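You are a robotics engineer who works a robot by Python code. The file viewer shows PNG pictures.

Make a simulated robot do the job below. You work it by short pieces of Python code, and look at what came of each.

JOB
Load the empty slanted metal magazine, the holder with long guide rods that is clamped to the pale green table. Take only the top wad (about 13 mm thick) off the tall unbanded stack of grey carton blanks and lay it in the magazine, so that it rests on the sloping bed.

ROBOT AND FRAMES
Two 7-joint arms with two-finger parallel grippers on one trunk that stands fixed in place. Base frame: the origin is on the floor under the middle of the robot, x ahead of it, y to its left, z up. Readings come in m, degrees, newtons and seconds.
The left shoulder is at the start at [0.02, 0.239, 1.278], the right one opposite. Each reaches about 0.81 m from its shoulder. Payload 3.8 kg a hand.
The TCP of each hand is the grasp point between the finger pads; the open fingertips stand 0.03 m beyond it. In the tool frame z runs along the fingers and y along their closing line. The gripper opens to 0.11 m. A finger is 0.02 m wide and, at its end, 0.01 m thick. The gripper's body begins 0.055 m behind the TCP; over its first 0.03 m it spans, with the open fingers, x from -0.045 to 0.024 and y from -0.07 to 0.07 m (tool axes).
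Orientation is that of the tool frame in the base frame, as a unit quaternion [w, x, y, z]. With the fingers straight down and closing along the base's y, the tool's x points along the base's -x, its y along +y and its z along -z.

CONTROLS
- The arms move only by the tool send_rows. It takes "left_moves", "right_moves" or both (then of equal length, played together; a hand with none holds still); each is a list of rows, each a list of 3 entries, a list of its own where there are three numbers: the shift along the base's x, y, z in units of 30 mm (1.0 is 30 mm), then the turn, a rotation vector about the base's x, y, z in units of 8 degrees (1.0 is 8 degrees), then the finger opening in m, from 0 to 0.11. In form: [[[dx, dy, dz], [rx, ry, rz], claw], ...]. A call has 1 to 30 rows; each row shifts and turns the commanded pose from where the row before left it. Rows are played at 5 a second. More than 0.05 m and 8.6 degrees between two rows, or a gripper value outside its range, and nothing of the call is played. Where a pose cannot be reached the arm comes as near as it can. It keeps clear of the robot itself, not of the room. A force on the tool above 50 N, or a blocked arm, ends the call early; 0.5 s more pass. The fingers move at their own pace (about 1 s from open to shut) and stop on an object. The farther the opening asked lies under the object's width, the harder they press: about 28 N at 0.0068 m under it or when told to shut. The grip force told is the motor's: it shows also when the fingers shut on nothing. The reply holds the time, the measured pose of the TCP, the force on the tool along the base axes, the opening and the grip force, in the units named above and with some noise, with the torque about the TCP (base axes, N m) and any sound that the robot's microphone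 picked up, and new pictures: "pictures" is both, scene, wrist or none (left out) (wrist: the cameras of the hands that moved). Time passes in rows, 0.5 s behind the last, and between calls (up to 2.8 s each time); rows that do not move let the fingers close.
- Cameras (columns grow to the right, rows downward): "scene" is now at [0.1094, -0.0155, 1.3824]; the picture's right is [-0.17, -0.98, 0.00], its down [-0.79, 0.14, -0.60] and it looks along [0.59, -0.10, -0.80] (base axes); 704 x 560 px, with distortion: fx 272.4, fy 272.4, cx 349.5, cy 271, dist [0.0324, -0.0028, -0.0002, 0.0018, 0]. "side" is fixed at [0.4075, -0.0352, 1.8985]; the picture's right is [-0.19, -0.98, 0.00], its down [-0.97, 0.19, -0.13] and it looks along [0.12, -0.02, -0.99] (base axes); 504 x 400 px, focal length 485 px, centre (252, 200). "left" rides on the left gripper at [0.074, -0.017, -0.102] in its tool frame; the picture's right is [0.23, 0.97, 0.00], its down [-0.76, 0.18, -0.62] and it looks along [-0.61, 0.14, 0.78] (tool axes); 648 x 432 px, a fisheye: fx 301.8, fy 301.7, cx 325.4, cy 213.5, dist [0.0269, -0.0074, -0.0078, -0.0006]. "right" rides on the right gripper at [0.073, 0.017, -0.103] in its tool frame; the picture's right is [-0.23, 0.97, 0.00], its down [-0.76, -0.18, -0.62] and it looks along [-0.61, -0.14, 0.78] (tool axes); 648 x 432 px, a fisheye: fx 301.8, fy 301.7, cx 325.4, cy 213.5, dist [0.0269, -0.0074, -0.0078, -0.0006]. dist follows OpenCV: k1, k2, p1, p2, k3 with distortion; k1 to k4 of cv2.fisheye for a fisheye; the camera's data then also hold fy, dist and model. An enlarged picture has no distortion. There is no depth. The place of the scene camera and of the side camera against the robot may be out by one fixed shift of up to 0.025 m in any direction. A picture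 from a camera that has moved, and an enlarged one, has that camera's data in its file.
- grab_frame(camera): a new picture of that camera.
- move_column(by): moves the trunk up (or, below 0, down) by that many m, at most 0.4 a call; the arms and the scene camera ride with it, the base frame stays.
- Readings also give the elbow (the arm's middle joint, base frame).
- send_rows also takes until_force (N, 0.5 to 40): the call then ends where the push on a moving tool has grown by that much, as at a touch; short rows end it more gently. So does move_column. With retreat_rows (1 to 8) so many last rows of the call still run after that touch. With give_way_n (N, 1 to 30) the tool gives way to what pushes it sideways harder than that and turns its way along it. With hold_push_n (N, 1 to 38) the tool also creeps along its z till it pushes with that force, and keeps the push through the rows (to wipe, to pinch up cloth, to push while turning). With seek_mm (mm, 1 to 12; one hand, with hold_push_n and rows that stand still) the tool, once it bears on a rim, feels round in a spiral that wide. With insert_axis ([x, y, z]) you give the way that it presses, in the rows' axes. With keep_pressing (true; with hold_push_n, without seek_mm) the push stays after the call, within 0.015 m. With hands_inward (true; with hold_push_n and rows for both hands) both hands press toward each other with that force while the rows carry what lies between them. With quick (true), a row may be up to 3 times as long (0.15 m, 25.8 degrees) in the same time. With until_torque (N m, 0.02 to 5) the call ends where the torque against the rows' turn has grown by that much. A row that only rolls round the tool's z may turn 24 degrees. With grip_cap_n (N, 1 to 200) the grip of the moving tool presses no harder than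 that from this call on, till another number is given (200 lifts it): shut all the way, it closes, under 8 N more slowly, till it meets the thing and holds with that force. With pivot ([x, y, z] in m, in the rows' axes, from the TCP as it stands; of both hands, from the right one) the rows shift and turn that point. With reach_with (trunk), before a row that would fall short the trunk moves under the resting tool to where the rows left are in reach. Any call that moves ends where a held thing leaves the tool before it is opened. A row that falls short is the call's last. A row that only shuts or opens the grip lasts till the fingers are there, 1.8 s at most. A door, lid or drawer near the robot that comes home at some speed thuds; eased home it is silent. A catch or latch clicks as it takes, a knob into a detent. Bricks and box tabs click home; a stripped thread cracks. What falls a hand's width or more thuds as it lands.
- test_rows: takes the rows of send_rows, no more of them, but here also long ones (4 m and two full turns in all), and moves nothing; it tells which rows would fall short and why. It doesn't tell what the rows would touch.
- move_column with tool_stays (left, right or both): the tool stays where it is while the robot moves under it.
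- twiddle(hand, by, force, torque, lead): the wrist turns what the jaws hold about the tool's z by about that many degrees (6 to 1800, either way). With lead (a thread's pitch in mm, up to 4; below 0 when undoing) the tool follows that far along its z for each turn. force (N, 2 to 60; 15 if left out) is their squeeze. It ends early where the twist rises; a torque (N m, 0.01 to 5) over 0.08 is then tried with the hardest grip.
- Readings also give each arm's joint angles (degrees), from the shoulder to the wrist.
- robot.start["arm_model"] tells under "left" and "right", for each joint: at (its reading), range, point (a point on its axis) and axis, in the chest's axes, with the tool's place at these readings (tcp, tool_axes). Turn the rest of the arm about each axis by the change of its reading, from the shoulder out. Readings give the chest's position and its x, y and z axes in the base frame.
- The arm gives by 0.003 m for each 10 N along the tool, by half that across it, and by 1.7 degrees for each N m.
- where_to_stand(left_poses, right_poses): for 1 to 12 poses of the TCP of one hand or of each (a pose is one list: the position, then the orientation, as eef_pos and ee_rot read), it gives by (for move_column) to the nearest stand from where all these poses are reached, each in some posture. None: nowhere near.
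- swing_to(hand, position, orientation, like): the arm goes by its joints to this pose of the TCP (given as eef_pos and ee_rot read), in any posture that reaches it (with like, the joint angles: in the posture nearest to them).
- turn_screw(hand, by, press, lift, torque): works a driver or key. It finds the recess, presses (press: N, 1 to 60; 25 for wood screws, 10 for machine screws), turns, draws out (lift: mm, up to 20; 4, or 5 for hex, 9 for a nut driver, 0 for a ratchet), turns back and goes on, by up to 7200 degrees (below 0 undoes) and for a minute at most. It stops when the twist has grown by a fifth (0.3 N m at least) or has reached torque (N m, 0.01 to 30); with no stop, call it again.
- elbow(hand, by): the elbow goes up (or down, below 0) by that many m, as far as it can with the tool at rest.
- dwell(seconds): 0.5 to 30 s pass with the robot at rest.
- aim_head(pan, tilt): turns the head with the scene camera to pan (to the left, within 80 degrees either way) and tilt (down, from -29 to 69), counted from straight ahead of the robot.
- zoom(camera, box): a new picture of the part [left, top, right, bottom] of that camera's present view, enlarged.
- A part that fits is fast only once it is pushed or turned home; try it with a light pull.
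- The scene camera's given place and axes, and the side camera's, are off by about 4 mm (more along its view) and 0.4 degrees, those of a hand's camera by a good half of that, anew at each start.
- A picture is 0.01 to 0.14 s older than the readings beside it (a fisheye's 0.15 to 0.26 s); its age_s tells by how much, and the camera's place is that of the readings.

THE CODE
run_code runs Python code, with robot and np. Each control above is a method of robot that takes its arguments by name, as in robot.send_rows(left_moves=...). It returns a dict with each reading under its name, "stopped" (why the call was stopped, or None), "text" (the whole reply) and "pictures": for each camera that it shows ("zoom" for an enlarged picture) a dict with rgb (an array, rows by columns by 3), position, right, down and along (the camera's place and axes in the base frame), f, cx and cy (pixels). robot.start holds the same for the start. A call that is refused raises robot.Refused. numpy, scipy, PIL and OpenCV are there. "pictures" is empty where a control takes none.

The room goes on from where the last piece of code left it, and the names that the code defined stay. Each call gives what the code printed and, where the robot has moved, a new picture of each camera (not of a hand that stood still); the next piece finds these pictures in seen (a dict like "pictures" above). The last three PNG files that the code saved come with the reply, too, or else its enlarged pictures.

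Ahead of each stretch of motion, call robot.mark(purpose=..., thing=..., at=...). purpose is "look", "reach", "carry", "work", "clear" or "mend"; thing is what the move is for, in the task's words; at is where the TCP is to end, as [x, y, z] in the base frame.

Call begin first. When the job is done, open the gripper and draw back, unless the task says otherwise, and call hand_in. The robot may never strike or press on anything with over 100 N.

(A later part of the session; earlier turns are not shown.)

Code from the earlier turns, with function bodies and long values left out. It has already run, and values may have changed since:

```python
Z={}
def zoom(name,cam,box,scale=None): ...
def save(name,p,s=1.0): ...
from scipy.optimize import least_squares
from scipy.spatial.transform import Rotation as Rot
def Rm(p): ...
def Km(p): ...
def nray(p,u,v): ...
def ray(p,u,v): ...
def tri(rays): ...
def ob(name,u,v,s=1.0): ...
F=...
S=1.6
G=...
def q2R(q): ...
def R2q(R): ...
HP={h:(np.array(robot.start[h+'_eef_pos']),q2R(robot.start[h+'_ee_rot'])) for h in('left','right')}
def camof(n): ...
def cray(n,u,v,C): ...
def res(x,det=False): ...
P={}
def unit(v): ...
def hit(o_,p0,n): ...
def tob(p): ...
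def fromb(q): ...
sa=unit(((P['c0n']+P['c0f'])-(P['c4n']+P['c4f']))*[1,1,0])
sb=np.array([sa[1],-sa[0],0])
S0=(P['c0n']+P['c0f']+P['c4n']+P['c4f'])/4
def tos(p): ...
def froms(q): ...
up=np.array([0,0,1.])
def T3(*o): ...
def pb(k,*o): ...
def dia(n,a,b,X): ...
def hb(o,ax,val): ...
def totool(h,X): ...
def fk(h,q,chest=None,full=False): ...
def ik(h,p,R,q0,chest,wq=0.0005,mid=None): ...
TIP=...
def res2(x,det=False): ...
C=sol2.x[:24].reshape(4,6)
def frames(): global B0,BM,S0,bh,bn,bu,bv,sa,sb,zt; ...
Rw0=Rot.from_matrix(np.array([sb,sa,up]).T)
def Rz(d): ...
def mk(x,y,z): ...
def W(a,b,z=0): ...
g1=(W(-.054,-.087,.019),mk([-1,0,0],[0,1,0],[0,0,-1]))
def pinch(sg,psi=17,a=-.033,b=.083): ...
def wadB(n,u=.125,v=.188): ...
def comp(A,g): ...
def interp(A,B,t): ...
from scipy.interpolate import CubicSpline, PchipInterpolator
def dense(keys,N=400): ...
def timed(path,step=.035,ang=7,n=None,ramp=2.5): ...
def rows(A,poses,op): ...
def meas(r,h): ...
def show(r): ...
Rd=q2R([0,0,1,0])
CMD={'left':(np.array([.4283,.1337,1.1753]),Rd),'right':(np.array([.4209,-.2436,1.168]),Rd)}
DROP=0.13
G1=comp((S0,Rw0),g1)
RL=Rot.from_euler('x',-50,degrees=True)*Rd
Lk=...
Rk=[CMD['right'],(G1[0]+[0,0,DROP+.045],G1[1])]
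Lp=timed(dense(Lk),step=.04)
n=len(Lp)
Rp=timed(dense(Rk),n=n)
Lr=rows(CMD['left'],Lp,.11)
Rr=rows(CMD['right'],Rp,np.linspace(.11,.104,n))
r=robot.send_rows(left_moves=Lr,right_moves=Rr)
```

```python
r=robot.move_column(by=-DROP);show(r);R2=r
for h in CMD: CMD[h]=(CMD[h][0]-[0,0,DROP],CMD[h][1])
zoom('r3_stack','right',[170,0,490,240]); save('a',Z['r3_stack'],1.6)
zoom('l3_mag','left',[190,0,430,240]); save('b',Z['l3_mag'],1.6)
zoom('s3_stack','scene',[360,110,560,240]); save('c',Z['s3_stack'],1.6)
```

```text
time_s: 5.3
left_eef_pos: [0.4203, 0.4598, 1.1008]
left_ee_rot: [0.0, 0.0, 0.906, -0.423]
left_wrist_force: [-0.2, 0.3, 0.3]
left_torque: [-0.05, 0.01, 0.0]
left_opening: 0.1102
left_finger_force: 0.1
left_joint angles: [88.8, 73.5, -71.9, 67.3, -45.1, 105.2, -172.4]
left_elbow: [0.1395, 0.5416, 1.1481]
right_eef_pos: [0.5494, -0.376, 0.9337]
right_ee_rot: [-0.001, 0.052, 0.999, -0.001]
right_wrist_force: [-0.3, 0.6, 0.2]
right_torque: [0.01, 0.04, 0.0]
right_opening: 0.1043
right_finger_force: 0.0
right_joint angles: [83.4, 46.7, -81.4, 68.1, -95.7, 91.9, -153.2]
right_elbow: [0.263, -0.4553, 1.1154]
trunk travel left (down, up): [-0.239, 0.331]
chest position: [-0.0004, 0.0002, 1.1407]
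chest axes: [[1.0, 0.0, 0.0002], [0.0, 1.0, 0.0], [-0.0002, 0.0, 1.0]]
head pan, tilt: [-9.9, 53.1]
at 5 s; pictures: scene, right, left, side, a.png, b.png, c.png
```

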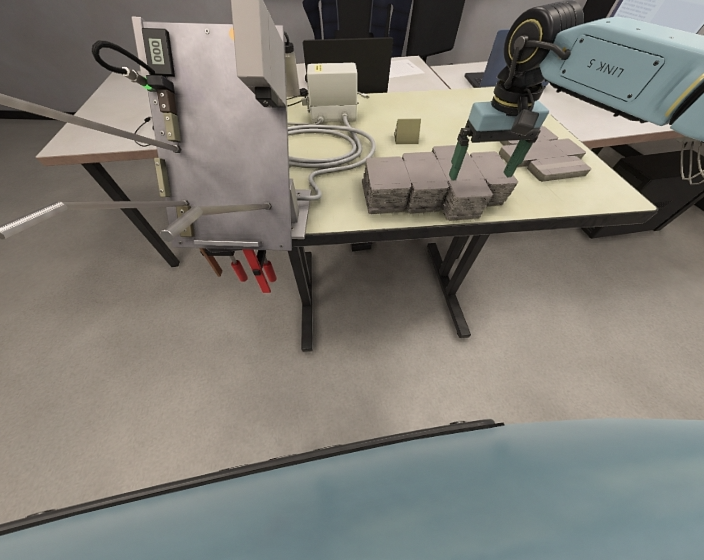

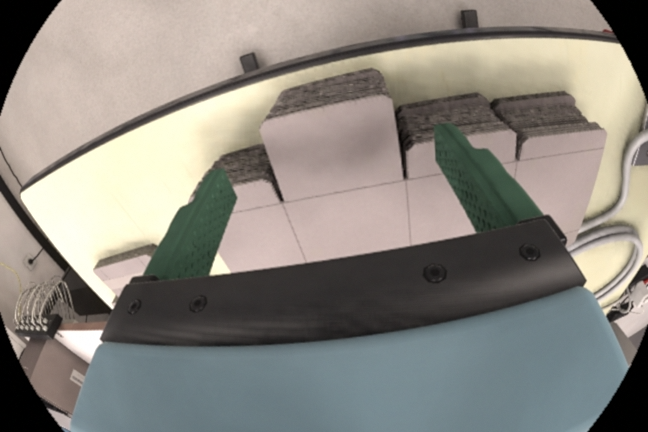

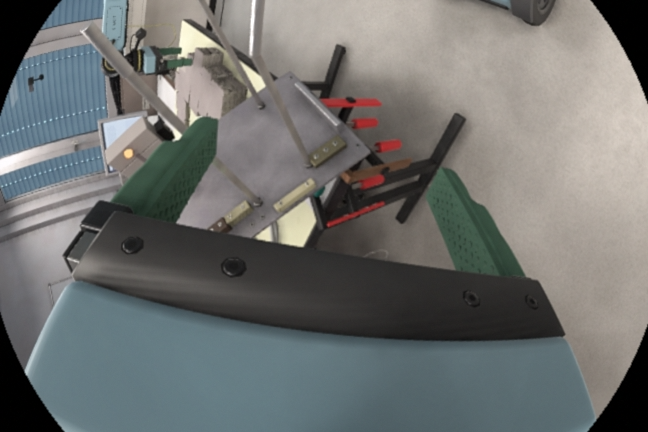

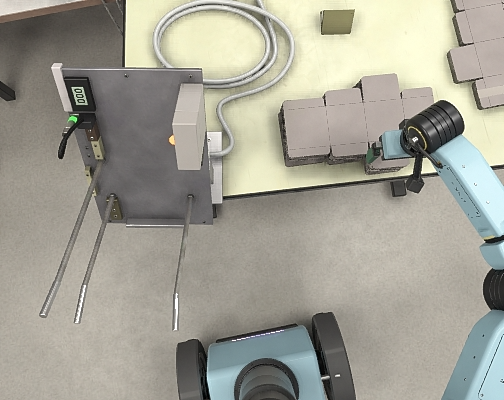

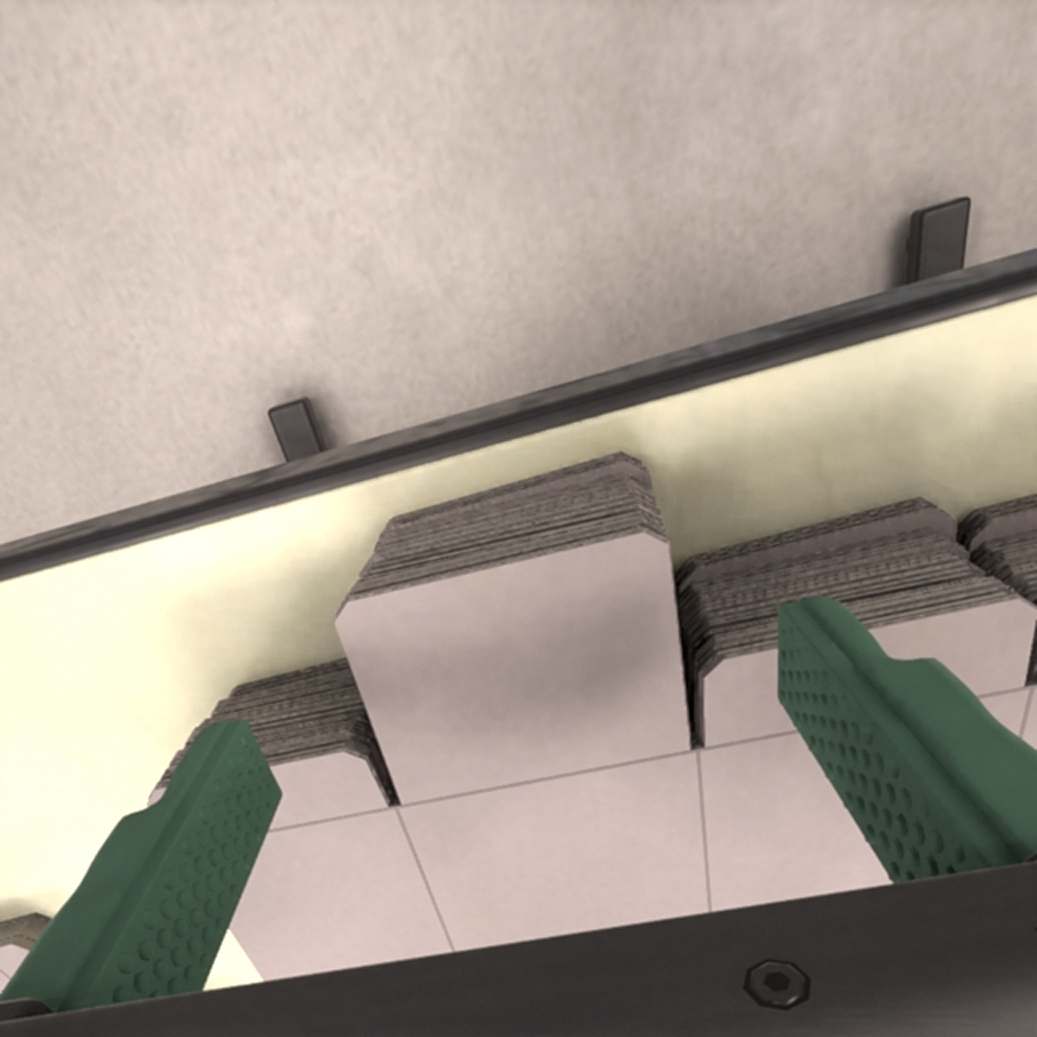

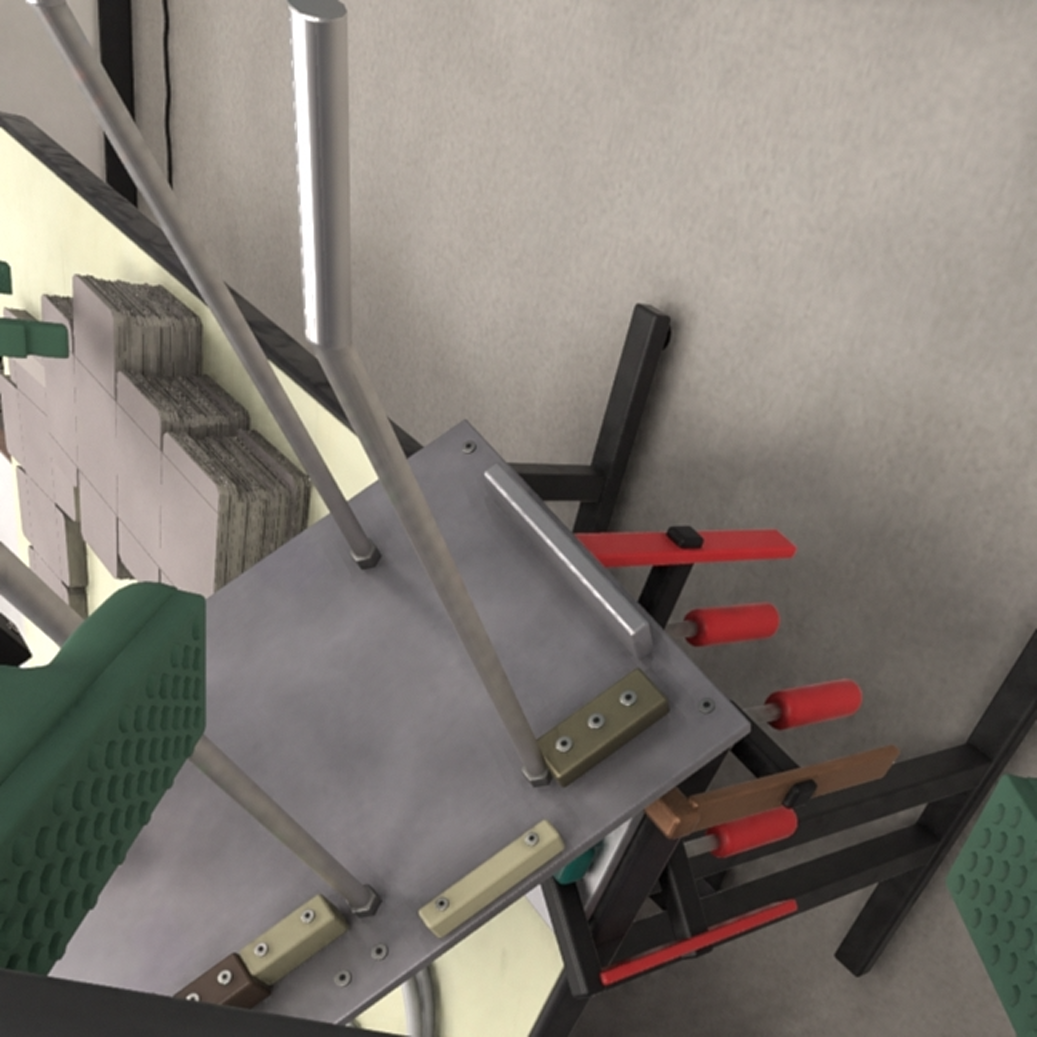

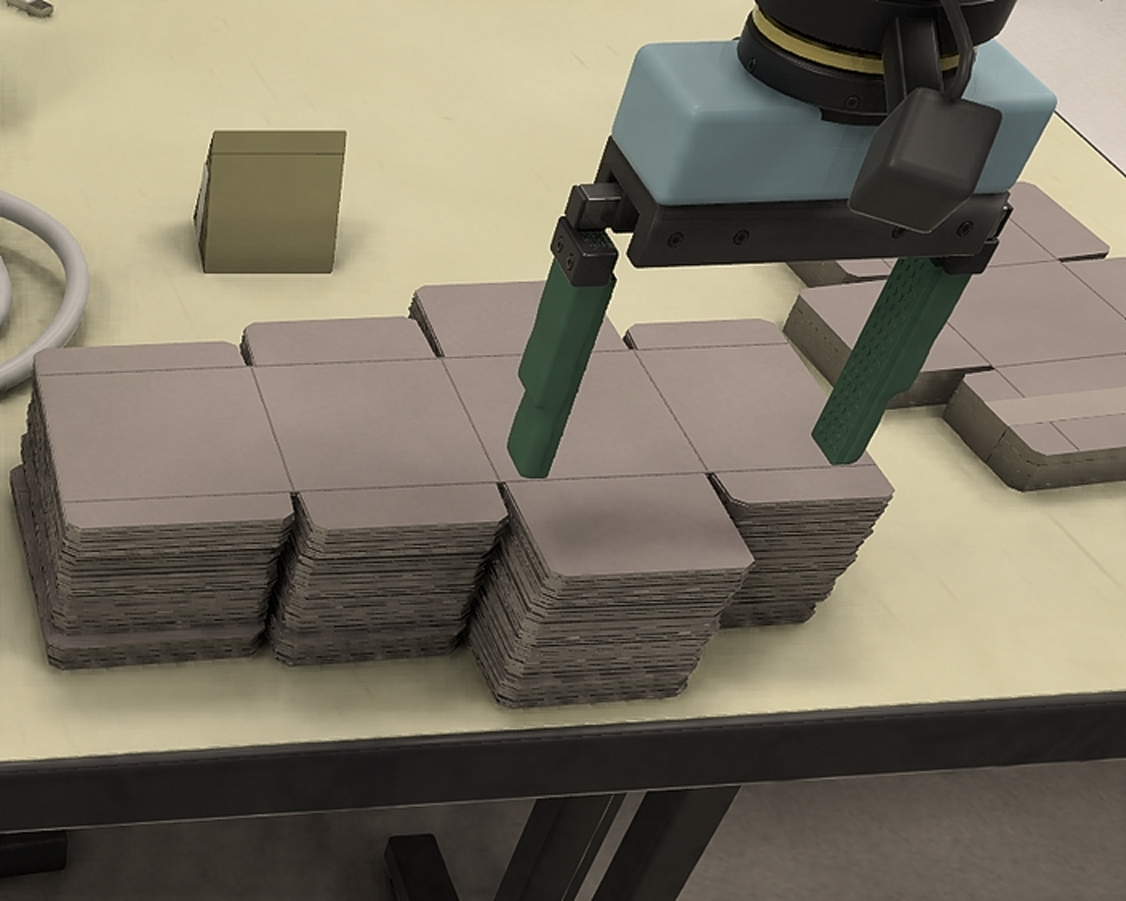

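```python
def add(n,d,s=S):
    for k,(u,v) in d.items(): F.setdefault(k,[]).append(ob(n,u,v,s))
add('r2_stack',dict(c0n=(883,428),c0f=(829,639),c1n=(627,485),c2n=(416,532),c2f=(436,712),c3n=(217,577),c3f=(264,744),c4n=(66,611),c4f=(138,767)))
add('r3_stack',dict(c2n=(698,750),c3n=(397,806),c1n=(1031,687)))
add('s3_stack',dict(c0n=(61,502),c0f=(37,376),c1n=(295,491),c1f=(252,366),c2n=(501,481),c2f=(442,358),c3n=(708,473),c3f=(634,350),c4n=(875,464),c4f=(788,343)))
add('l2_mag',dict(rodU2=(213,149),rodL2=(701,132),rodL1=(638,368),rodR1=(364,88),rodU1=(308,385),scrR=(594,443),scrL=(828,671),scrT=(171,941),b1=(760,664),b2=(732,685),b3=(705,706),k1=(684,786),k2=(606,843),m1=(486,854),m2=(446,883),n1=(415,907),n2=(388,927),rodR0=(506,541),rodL0=(679,732),rodU0=(528,844),corR=(589,420)))
add('l3_mag',dict(rodL2=(318,7),rodL1=(329,342),scrR=(468,447),scrL=(707,706),b1=(627,698),b2=(596,721),b3=(563,744),k1=(532,838),k2=(442,904),m1=(307,916),m2=(261,949),n1=(224,977),rodR0=(366,556),rodL0=(538,773),rodU0=(364,901),corR=(465,420),corL=(750,727)))
add('t2_rods',dict(rodU2=(136,703),rodU1=(193,568),rodL1=(301,582)),2)
F.pop('p1',None)
names=list(F)
def shot(n):
    c=camof(n)
    if c==1: return (1,0)
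    return (c,int(n[1]) if n[1].isdigit() else 0)
Rr0={2:Rm(Z['left0']),3:Rm(Z['right0']),0:Rm(Z['scene0']),1:Rm(Z['side0'])}
def corr(p,c,Cc):
    # Cc: corrections in the axes that the camera had at the start
    R=Rm(p)
    if c>=2:
        D=R@Rr0[c].T;return np.array(p['position'])+D@Cc[:3],Rot.from_rotvec(D@Cc[3:]).as_matrix()@R
    D=R@Rr0[c].T;return np.array(p['position'])+Cc[:3],Rot.from_rotvec(D@Cc[3:]).as_matrix()@R
HPs={('left',0):(*HP['left'],.110),('right',0):(*HP['right'],.110),('right',3):(*meas(R2,'right'),.104)}
TIP2={('right',0)+k[1:] if k[0]=='right' else ('left',0)+k[1:]:v for k,v in TIP.items()}
TIP2[('right',3,1,-1)]=[ob('r3_stack',245,720,S),ob('s3_stack',833,464,S)];TIP2[('right',3,-1,-1)]=[ob('r3_stack',283,794,S),ob('s3_stack',811,435,S)]
TIP2[('right',3,1,1)]=[ob('r3_stack',779,604,S),ob('s3_stack',547,477,S)];TIP2[('right',3,-1,1)]=[ob('r3_stack',778,698,S)]
G2={(h,0,i):v for (h,i),v in G.items()}
G2[('right',3,3)]=[ob('s3_stack',675,239,S)];G2[('right',3,2)]=[ob('s3_stack',741,237,S),ob('r3_stack',777,984,S)];G2[('right',3,0)]=[ob('s3_stack',965,228,S)]
def bundle():
    global C,P,gsol,DS,shots
    allo=[o for l in list(F.values())+list(G2.values())+list(TIP2.values()) for o in l]
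    nr={o:nray(Z[o[0]],o[1],o[2]) for o in allo};imgs=sorted({o[0] for o in allo})
    shots=sorted({shot(n) for n in imgs});ns=len(shots)
    def f(x):
        Cc=x[:24].reshape(4,6);com=x[24:27];g=x[27:34];ds=x[34:34+6*ns].reshape(ns,6);X=x[34+6*ns:].reshape(-1,3)
        cam={}
        for n in imgs:
            o,R=corr(Z[n],camof(n),Cc[camof(n)]);d=ds[shots.index(shot(n))];cam[n]=(o+d[:3],Rot.from_rotvec(d[3:]).as_matrix()@R)
        Ps=[];Os=[];Ds=[];Ws=[]
        def e(Pt,o,w):
            Ps.append(Pt);Os.append(cam[o[0]][0]);Ds.append(cam[o[0]][1]@nr[o]);Ws.append(w/max(0.7/Z[o[0]]['f'],0.0007))
        for k,Pt in zip(names,X):
            for o in F[k]: e(Pt,o,.5 if k.startswith('rod') else 1)
        def hand(h,i,q):
            p,R,_=HPs[(h,i)];d=ds[shots.index((2 if h=='left' else 3,i))];return p+d[:3]+R.apply(q)
        for (h,i,j),oo in G2.items():
            for o in oo: e(hand(h,i,[g[0],[-g[1],-g[2],g[2],g[1]][j],g[3]]),o,.3)
        for (h,i,sx,sy),oo in TIP2.items():
            for o in oo: e(hand(h,i,[sx*g[4],sy*(g[5]+HPs[(h,i)][2]/2),g[6]]),o,.3)
        w=np.array(Ps)-np.array(Os);r=list((np.cross(w/np.linalg.norm(w,axis=1)[:,None],np.array(Ds))*np.array(Ws)[:,None]).ravel())
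        r+=[(g[0]-.0245)/.001,g[5]/.001,(g[6]-.03)/.003]+list(com/0.015)+list(ds[:,:3].ravel()/0.0006)+list(ds[:,3:].ravel()/np.radians(.08))
        for i in(0,1): r+=list((Cc[i,:3]-com)/0.003)+list(Cc[i,3:]/np.radians(.3))
        for i in(2,3): r+=list(Cc[i,:3]/0.0025)+list(Cc[i,3:]/np.radians(.2))
        return np.array(r)
    x0=np.r_[C.ravel(),C[0,:3],.024,.0458,.0252,-.067,.01,.0005,.028,np.zeros(6*ns),np.array([P[k] if k in P else T3(*F[k])[0] for k in names]).ravel()]
    s=least_squares(f,x0,x_scale=0.001,loss='soft_l1',max_nfev=15)
    C=s.x[:24].reshape(4,6);gsol=s.x[27:34];DS=s.x[34:34+6*ns].reshape(ns,6)
    P=dict(zip(names,s.x[34+6*ns:].reshape(-1,3)))
    print(C[:,:3]*1000,np.degrees(C[:,3:]),gsol*1000,s.cost,len(s.fun),shots,(DS[:,:3]*1000).round(1),sep='\n')
def cray(n,u,v,C):
    o,R=corr(Z[n],camof(n),C[camof(n)]);return o,R@nray(Z[n],u,v)
bundle();frames()
for k in names:
    if k[0]=='c' and k[1].isdigit(): print(k,(tos(P[k])*1000).round(1))
    elif k[:3] in('rod','scr','led','cor'): print(k,(tob(P[k])*1000).round(1))
Rw0=mk(sb,sa,up);G1=comp((S0,Rw0),g1);print(G1[0],CMD['right'][0])
```

```text
[[ -8.6343  -7.0411   4.1328]
 [-12.3891  -6.2111  11.6079]
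 [  8.2226  -3.3883  -0.038 ]
 [  3.6548  -1.5096   0.0972]]
[[ 0.1027 -0.0871 -0.0079]
 [ 0.2844  0.0441 -0.0999]
 [ 0.1167 -0.0341  0.1501]
 [-0.3661 -0.1545  0.0625]]
[ 23.4909  45.7897  25.4673 -68.1276   9.6934   0.4884  25.4124]
56.25053819423433
765
[(0, 0), (0, 3), (1, 0), (2, 0), (2, 2), (2, 3), (3, 0), (3, 2), (3, 3)]
[[ 0.   0.   0.1]
 [ 0.  -0.1 -0.2]
 [-0.1  0.   0.1]
 [-0.1  0.7  0.1]
 [ 0.1 -0.6  0. ]
 [ 0.1  0.  -0.2]
 [-0.3 -0.2 -0.1]
 [-0.2 -0.1  0.2]
 [ 0.4  0.2  0.1]]
[12.2229 51.3131] [ 0.6458 -0.3314  0.8684]
c1n [ 73.4 -45.8   0.4]
c1f [73.3 44.8  0.4]
c2n [-10.5 -45.7   0.8]
c2f [-11.4  45.7  -0.4]
c3n [-96.9 -45.   -0.1]
c3f [-97.6  45.9  -0.7]
c0n [166.3 -45.1  -0.4]
c0f [166.6  45.1  -0.3]
c4n [-166.3  -45.1    0.2]
c4f [-166.6   45.1    0.1]
rodR0 [43.1 89.6  5.7]
rodL0 [208.5  89.9   5.8]
rodU0 [210.4 188.9   7.5]
scrR [19.7  9.9  3.2]
scrL [230.3   9.6   2.9]
scrT [130.3 374.6   5.4]
rodR1 [ 42.7  87.9 250.4]
rodL1 [208.4  88.  235.6]
rodR2 [ 38.2  67.6 311.2]
rodL2 [211.6  61.1 296.2]
rodU1 [210.5 187.3 300.6]
rodU2 [213.4 184.5 360.2]
corR [0. 0. 0.]
corL [250.4  -0.    0. ]
corTR [  0.2 386.3  -1. ]
ledgeR [61.4 17.4 21.6]
ledgeL [188.4  18.3  24. ]
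[ 0.5538 -0.3763  0.8874] [ 0.5501 -0.3748  0.9344]
at 5 s; pictures: none, as the robot has not moved
```

```python
def go(keys,op,h='right',step=.035,ang=7,n=None,ramp=2.5,hold=0,test=False,**kw):
    ps=timed(dense([CMD[h]]+keys),step=step,ang=ang,n=n,ramp=ramp);ps=ps+[ps[-1]]*hold
    if isinstance(op,tuple): op=np.r_[np.linspace(op[0],op[1],len(ps)-hold+1)[1:],[op[1]]*hold]
    rr=rows(CMD[h],ps,op)
    if test: print(len(rr),robot.test_rows(**{h+'_moves':rr})['text']);return ps
    r=robot.send_rows(**{h+'_moves':rr},**kw)
    CMD[h]=ps[-1] if not r['stopped'] else meas(r,h)
    m=meas(r,h)
    print(len(rr),'rows; stopped:',r['stopped'],'| pos',m[0],'err mm',((m[0]-ps[-1][0])*1000).round(1),'deg',np.degrees((m[1]*ps[-1][1].inv()).as_rotvec()).round(2))
    print('\n'.join(l for l in r['text'].split('\n') if not l.startswith('left' if h=='right' else 'right') and not l.startswith('chest axes')))
    return r
tgt=(np.array([0.5550,-0.3756,0.8869]),CMD['right'][1])
robot.mark(purpose='reach',thing='top wad of carton blanks',at=tgt[0].tolist())
r=go([tgt],(.104,.096),step=.012,ramp=2)
zoom('r4_stack','right',[170,40,490,260]); save('a',Z['r4_stack'],1.6)
zoom('s4_stack','scene',[430,150,530,230]); save('b',Z['s4_stack'],1.6)
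zoom('l4_stack','left',[150,25,250,105]); save('c',Z['l4_stack'],1.6)
```

```text
6 rows; stopped: None | pos [ 0.5558 -0.3767  0.8846] err mm [ 0.8 -1.1 -2.3] deg [-0.1   0.23 -0.06]
time_s: 7.0
right_eef_pos: [0.5558, -0.3767, 0.8846]
right_ee_rot: [-0.002, 0.052, 0.999, -0.001]
right_wrist_force: [0.1, -0.3, -0.3]
right_torque: [0.01, 0.01, 0.0]
right_opening: 0.1
right_finger_force: 0.0
right_joint angles: [79.0, 44.8, -82.3, 64.1, -97.1, 86.6, -155.1]
right_elbow: [0.2659, -0.4469, 1.0973]
right joints allow a turn about the tool's z of: [330.0, -10.0]
trunk travel left (down, up): [-0.239, 0.331]
chest position: [-0.0002, 0.0003, 1.1407]
head pan, tilt: [-9.9, 53.1]
at 7 s; pictures: scene, right, side, a.png, b.png, c.png
```

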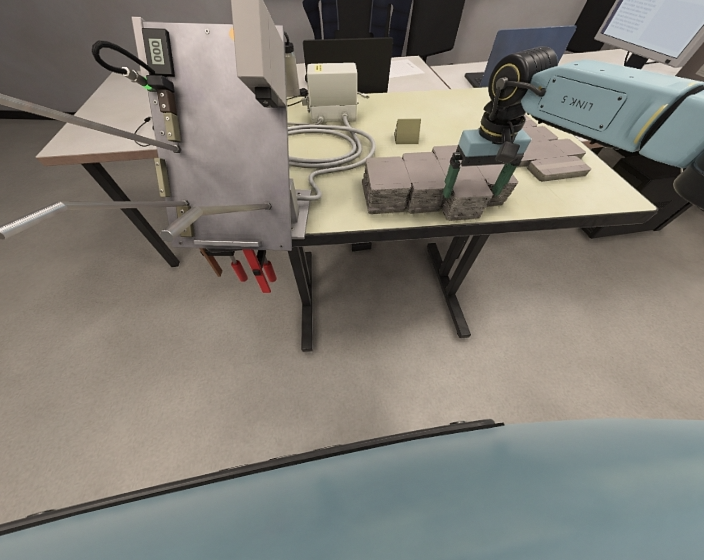

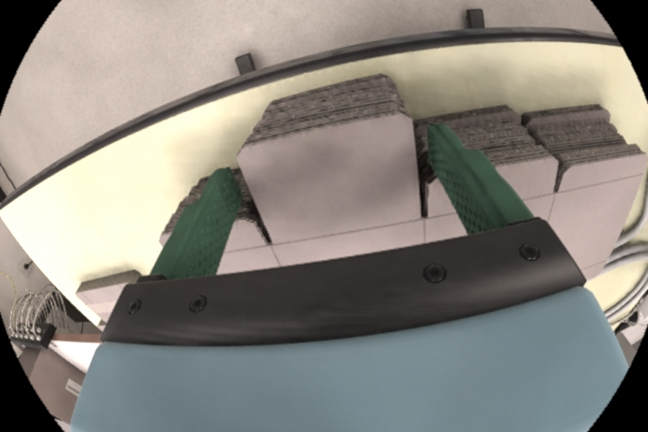

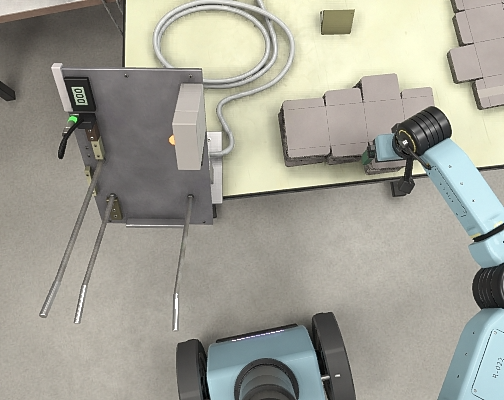

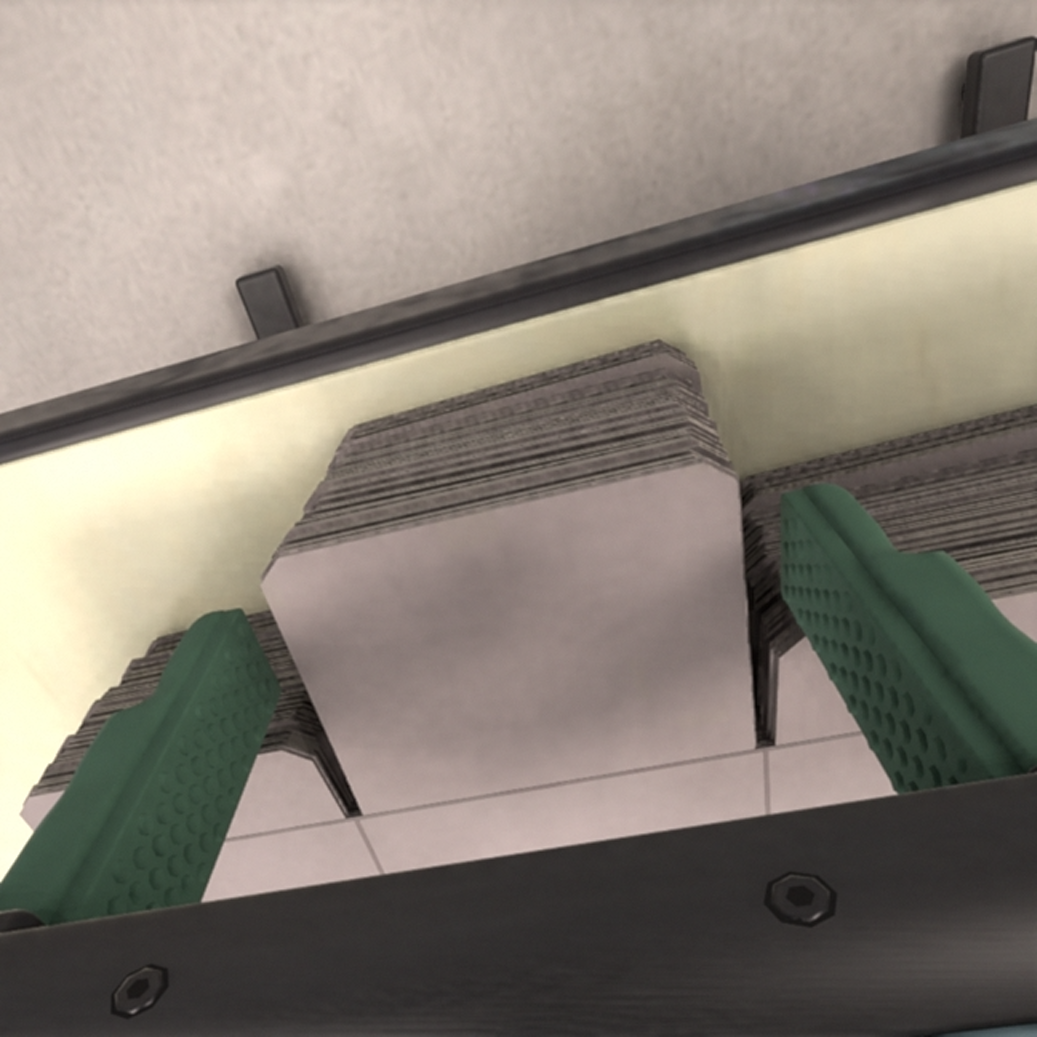

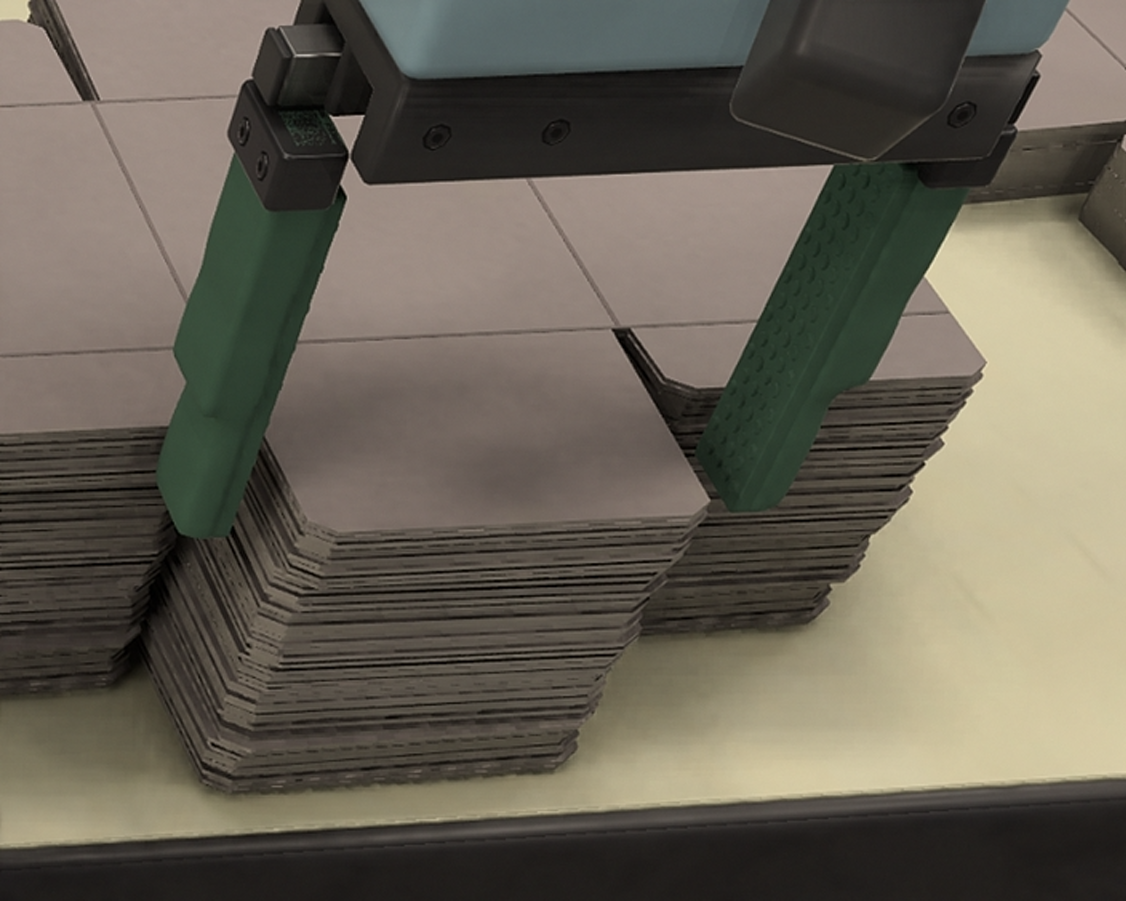

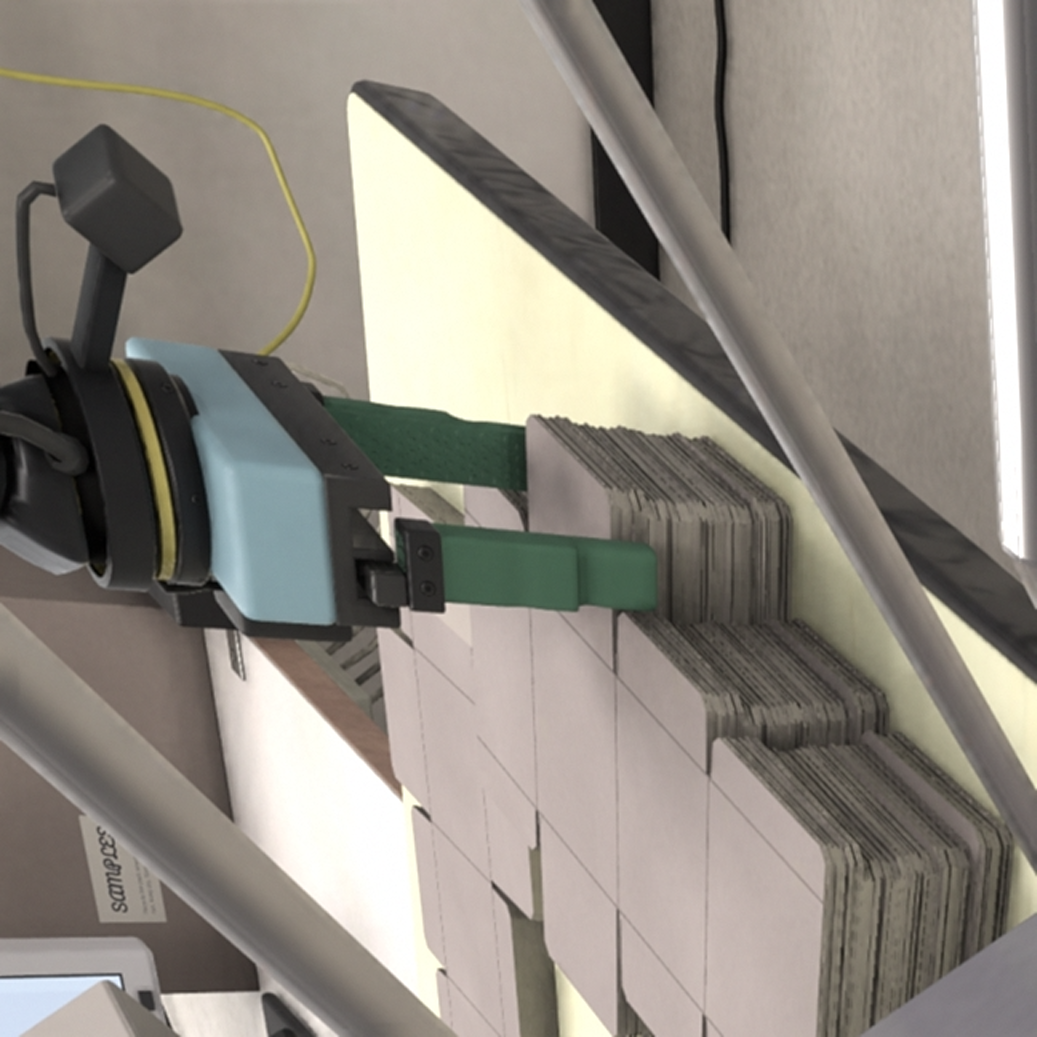

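```python
for nm,o in [('R near',[ob('r4_stack',241,609,S),ob('s4_stack',731,512,S)]),('R far',[ob('r4_stack',280,684,S),ob('s4_stack',696,452,S)]),('L near',[ob('r4_stack',782,494,S),ob('s4_stack',230,537,S)]),
 ('c3n',[ob('r4_stack',356,819,S),ob('s4_stack',619,326,S)]),('flapR',[ob('r4_stack',261,581,S),ob('s4_stack',710,501,S)]),('flapL',[ob('r4_stack',738,480,S),ob('s4_stack',304,519,S),ob('l4_stack',611,503,S)]),('flapL2',[ob('r4_stack',701,462,S),ob('s4_stack',338,533,S)])]:
    X,e=T3(*o);print(nm,(tos(X)*1000).round(1),e)
for a_ in (0.0,0.003,0.006): print(a_,tos(hit(ob('l4_stack',655,575,S),froms([a_,0,0]),sa))*1000)
print(tos(hit(ob('l4_stack',612,530,S),froms([-.014,0,0]),sa))*1000)
```

```text
R near [-102.9  -94.9   -8.3] [1.3, 1.3]
R far [-101.   -79.1   -5.6] [1.2, 1.2]
L near [ -3.4 -94.5  -8.8] [0.3, 0.3]
c3n [-94.3 -48.1   2.8] [0.6, 0.6]
flapR [ -91.8 -103.6    1.6] [0.7, 0.7]
flapL [ -12.5 -102.    -0.2] [0.5, 0.9, 0.7]
flapL2 [ -17.9 -107.     1. ] [0.3, 0.3]
0.0 [ -0.     -83.6389 -11.3868]
0.003 [  3.     -84.7069 -10.2021]
0.006 [  6.     -85.775   -9.0173]
[-14.     -92.5109  -1.755 ]
at 7 s; pictures: none, as the robot has not moved
```

```python
z3_=[0,0,0]
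robot.mark(purpose='reach',thing='top wad of carton blanks',at=CMD['right'][0].tolist())
r=robot.send_rows(right_moves=[[z3_,z3_,0.066],[z3_,z3_,0.066]],pictures='none');print(r['right_opening'],r['right_finger_force'],r['right_wrist_force'],r['right_torque'],r['right_eef_pos'])
GRIP0=meas(r,'right');CG0=CMD['right']
if 0.07<r['right_opening']<0.085:
    tgt=(CMD['right'][0]+[0,0,.015],CMD['right'][1])
    robot.mark(purpose='carry',thing='top wad of carton blanks',at=tgt[0].tolist())
    r=go([tgt],.066,step=.006,ramp=1.5,hold=2)
zoom('r5_stack','right',[170,40,490,260]); save('a',Z['r5_stack'],1.6)
zoom('s5_stack','scene',[355,120,535,230]); save('b',Z['s5_stack'],1.6)
zoom('l5_stack','left',[155,35,255,135]); save('c',Z['l5_stack'],1.6)
```

```text
0.0819 27.7 [-0.1, -0.8, -0.4] [0.01, -0.02, -0.02] [0.5548, -0.3772, 0.8848]
6 rows; stopped: None | pos [ 0.5543 -0.3756  0.8995] err mm [-0.7  0.  -2.4] deg [-0.1   0.23 -0.17]
time_s: 9.0
right_eef_pos: [0.5543, -0.3756, 0.8995]
right_ee_rot: [-0.002, 0.053, 0.999, -0.001]
right_wrist_force: [0.1, -0.9, -3.1]
right_mean force: [-0.17, 0.0, -3.74]
right_torque: [-0.26, 0.28, -0.03]
right_opening: 0.082
right_finger_force: 27.6
right_joint angles: [80.2, 45.4, -81.9, 65.5, -96.7, 88.2, -154.4]
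right_elbow: [0.2631, -0.4477, 1.102]
right joints allow a turn about the tool's z of: [330.0, -10.0]
trunk travel left (down, up): [-0.239, 0.331]
chest position: [-0.0004, -0.0005, 1.1404]
head pan, tilt: [-9.9, 53.1]
at 9 s; pictures: scene, right, side, a.png, b.png, c.png
```

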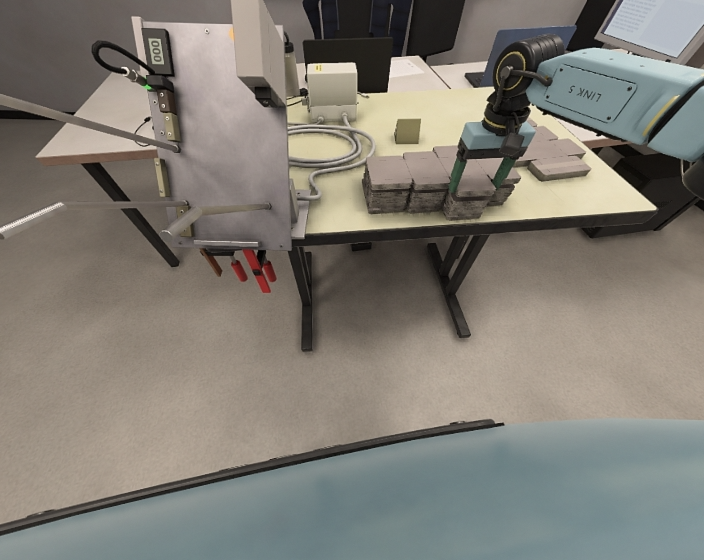

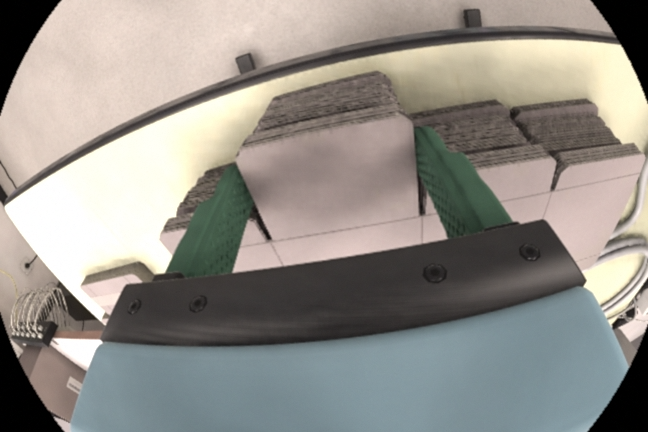

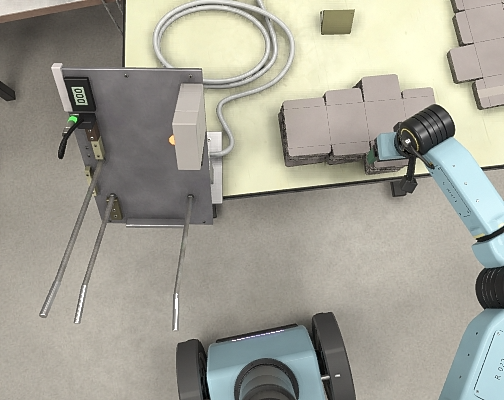

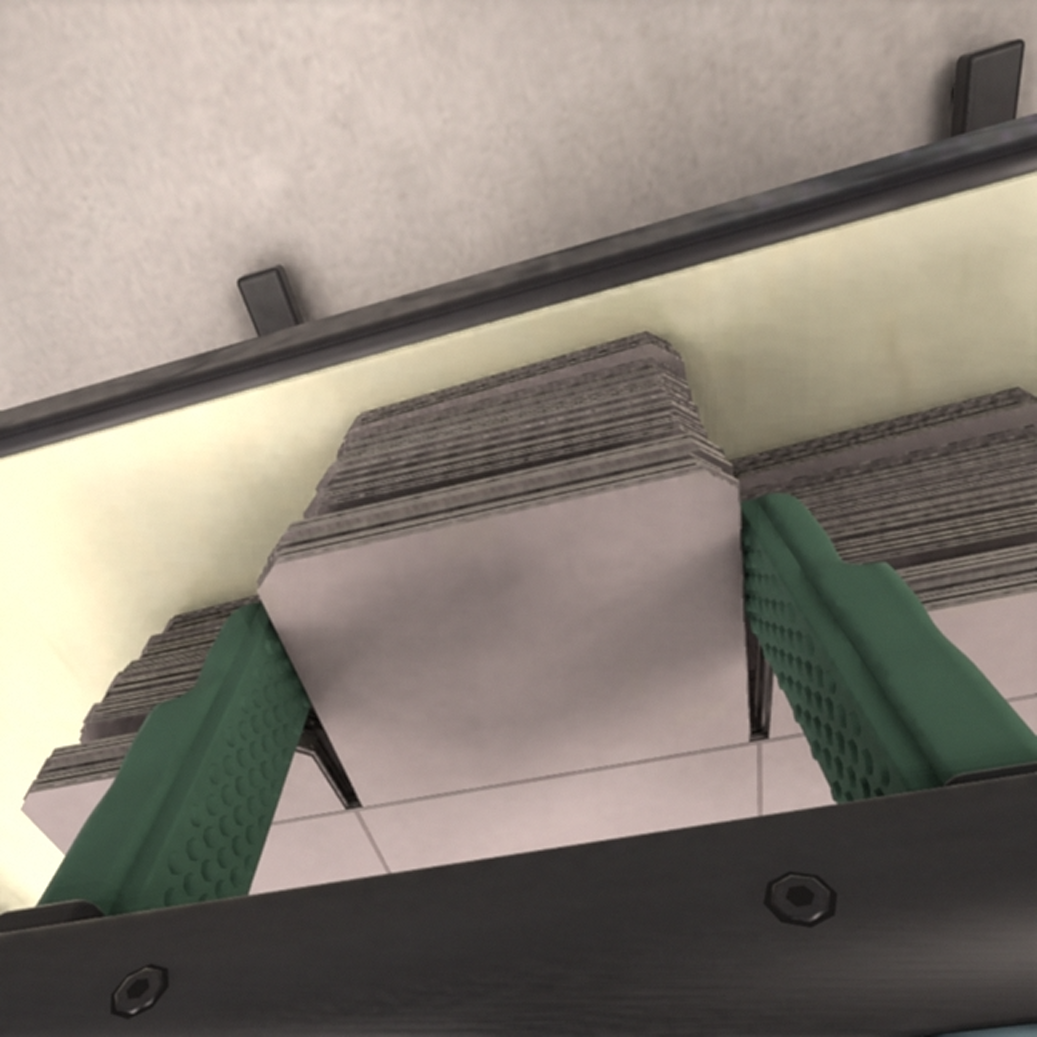

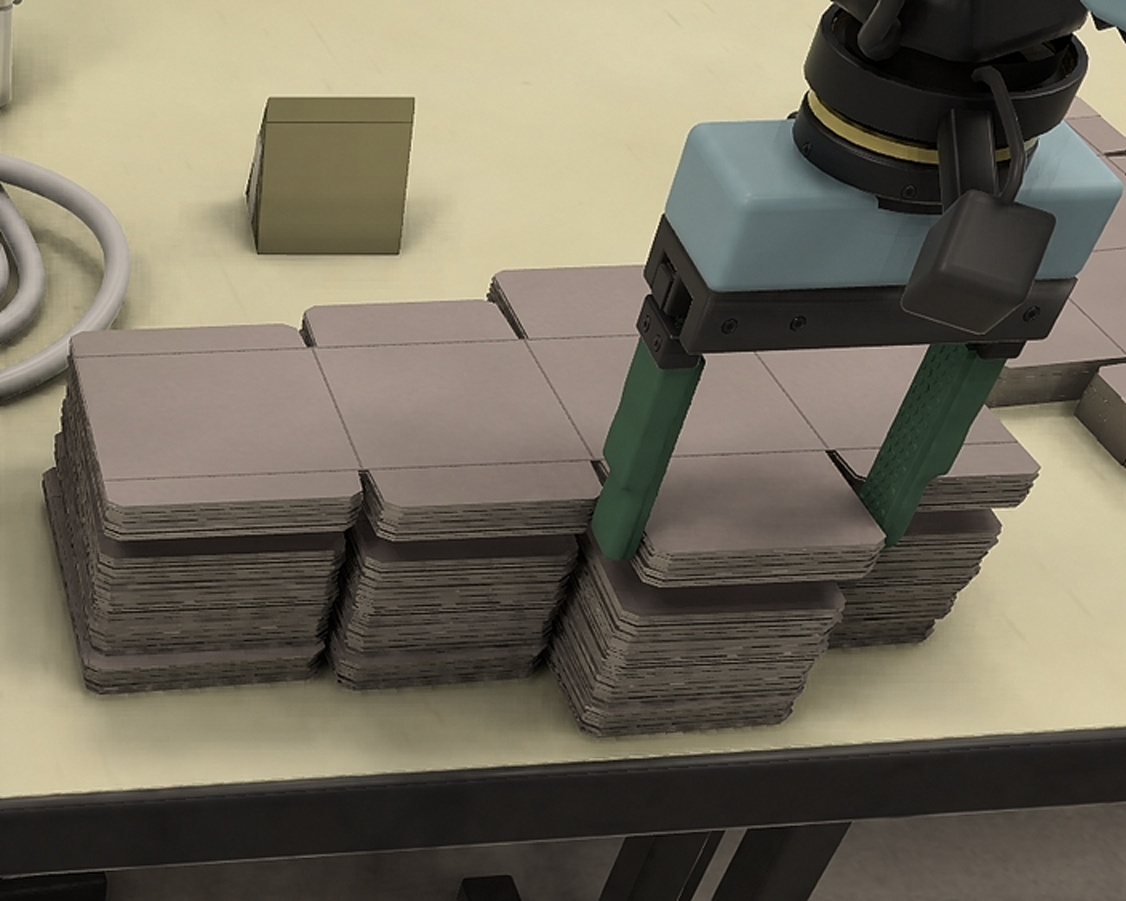

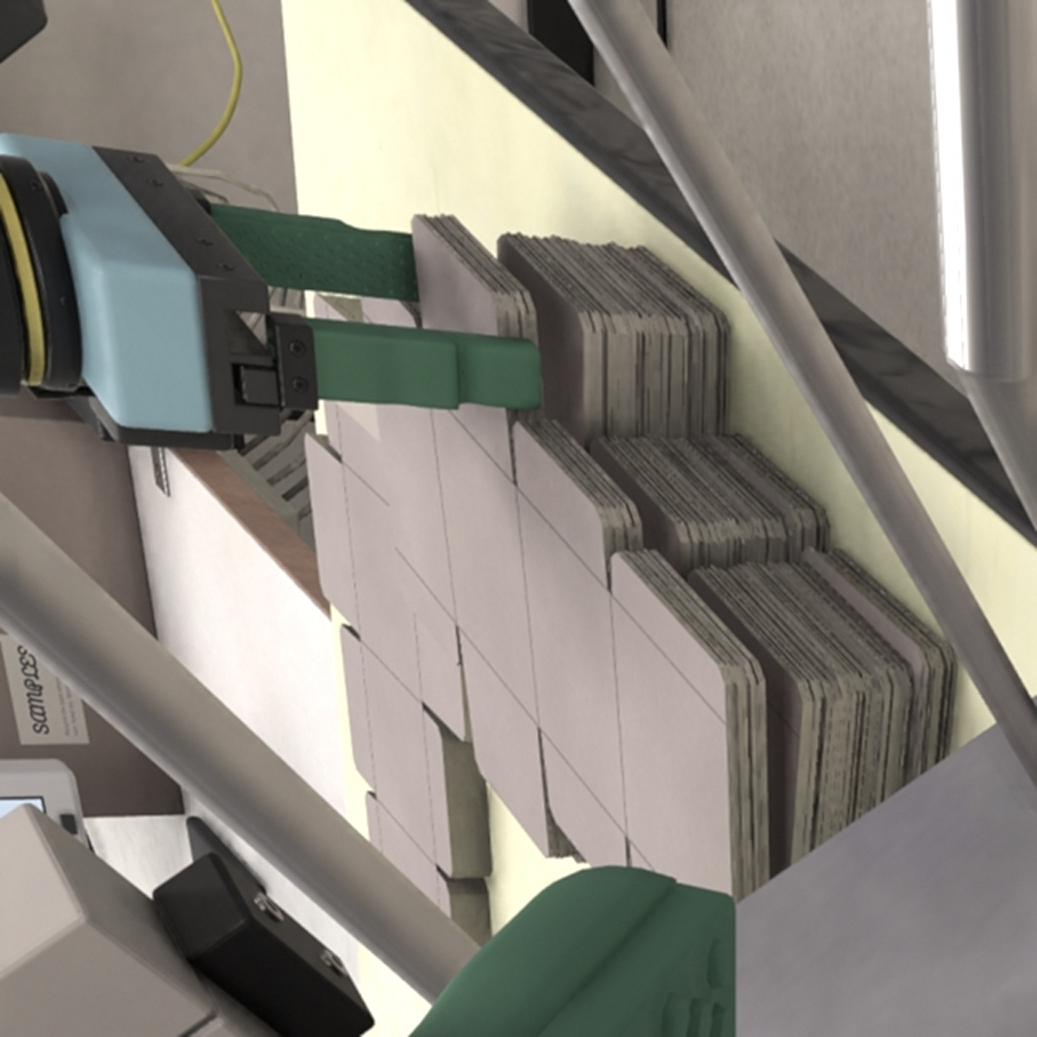

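```python
WP={'c0n':(166.3,-45),'c0f':(166.3,45),'c1n':(73.3,-45),'c1f':(73.3,45),'c2n':(-11,-45),'c2f':(-11,45),'c3n':(-97,-45),'c3f':(-97,45),'c4n':(-166.3,-45),'c4f':(-166.3,45)}
def fitwad(obs,guess):
    rs=[(W(*np.array(WP[k] if isinstance(k,str) else k)/1000),cray(*o,C),o) for k,o in obs]
    def f(x):
        R=Rot.from_rotvec(x[3:])*guess[1];out=[]
        for q,(o,d),oo in rs:
            w=guess[0]+x[:3]+R.apply(q)-o;out+=list(np.cross(w,d)*1000)
        return np.array(out)
    s=least_squares(f,np.zeros(6),x_scale=.001,loss='soft_l1')
    print('res mm',np.linalg.norm(s.fun.reshape(-1,3),axis=1).round(1))
    return guess[0]+s.x[:3],Rot.from_rotvec(s.x[3:])*guess[1]
def O(n,d,s=S): return [(k,ob(n,u,v,s)) for k,(u,v) in d.items()]
zoom('t5_stack','side',[270,60,450,200]); save('a',Z['t5_stack'],2)
obs=O('s5_stack',dict(c0n=(103,482),c0f=(73,358),c1n=(362,469),c1f=(314,347),c2n=(596,459),c2f=(526,339),c3n=(831,449),c4n=(1015,441)))+O('r5_stack',dict(c2n=(759,742),c3n=(355,809)))+O('l5_stack',dict(c0n=(725,722),c1n=(611,590),c1f=(625,836),c2n=(516,485),c2f=(538,727),c3f=(456,624)))
wad=fitwad(obs,(S0,Rw0));print(tos(wad[0])*1000,np.degrees((Rw0.inv()*wad[1]).as_rotvec()))
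for q in [(-54,105),(166,65),(-166,66),(166,-62),(-166,-66),(-54,-105)]: print(q,(tos(wad[0]+wad[1].apply(W(q[0]/1000,q[1]/1000)))*1000).round(1))
```

```text
res mm [0.2 0.8 0.3 1.  0.8 1.  1.2 0.4 2.  0.7 0.2 0.7 0.6 0.4 0.8 0.7]
[-0.1396  0.2632  7.358 ] [ 0.0291  4.0472 -0.0018]
(-54, 105) [-54.1 105.   -0.1]
(166, 65) [165.9  65.1   2.9]
(-166, 66) [-166.1   66.1    2.6]
(166, -62) [165.9 -61.6  11.8]
(-166, -66) [-166.1  -65.6   11.9]
(-54, -105) [ -54.1 -104.5   14.7]
at 9 s; pictures: a.png
```

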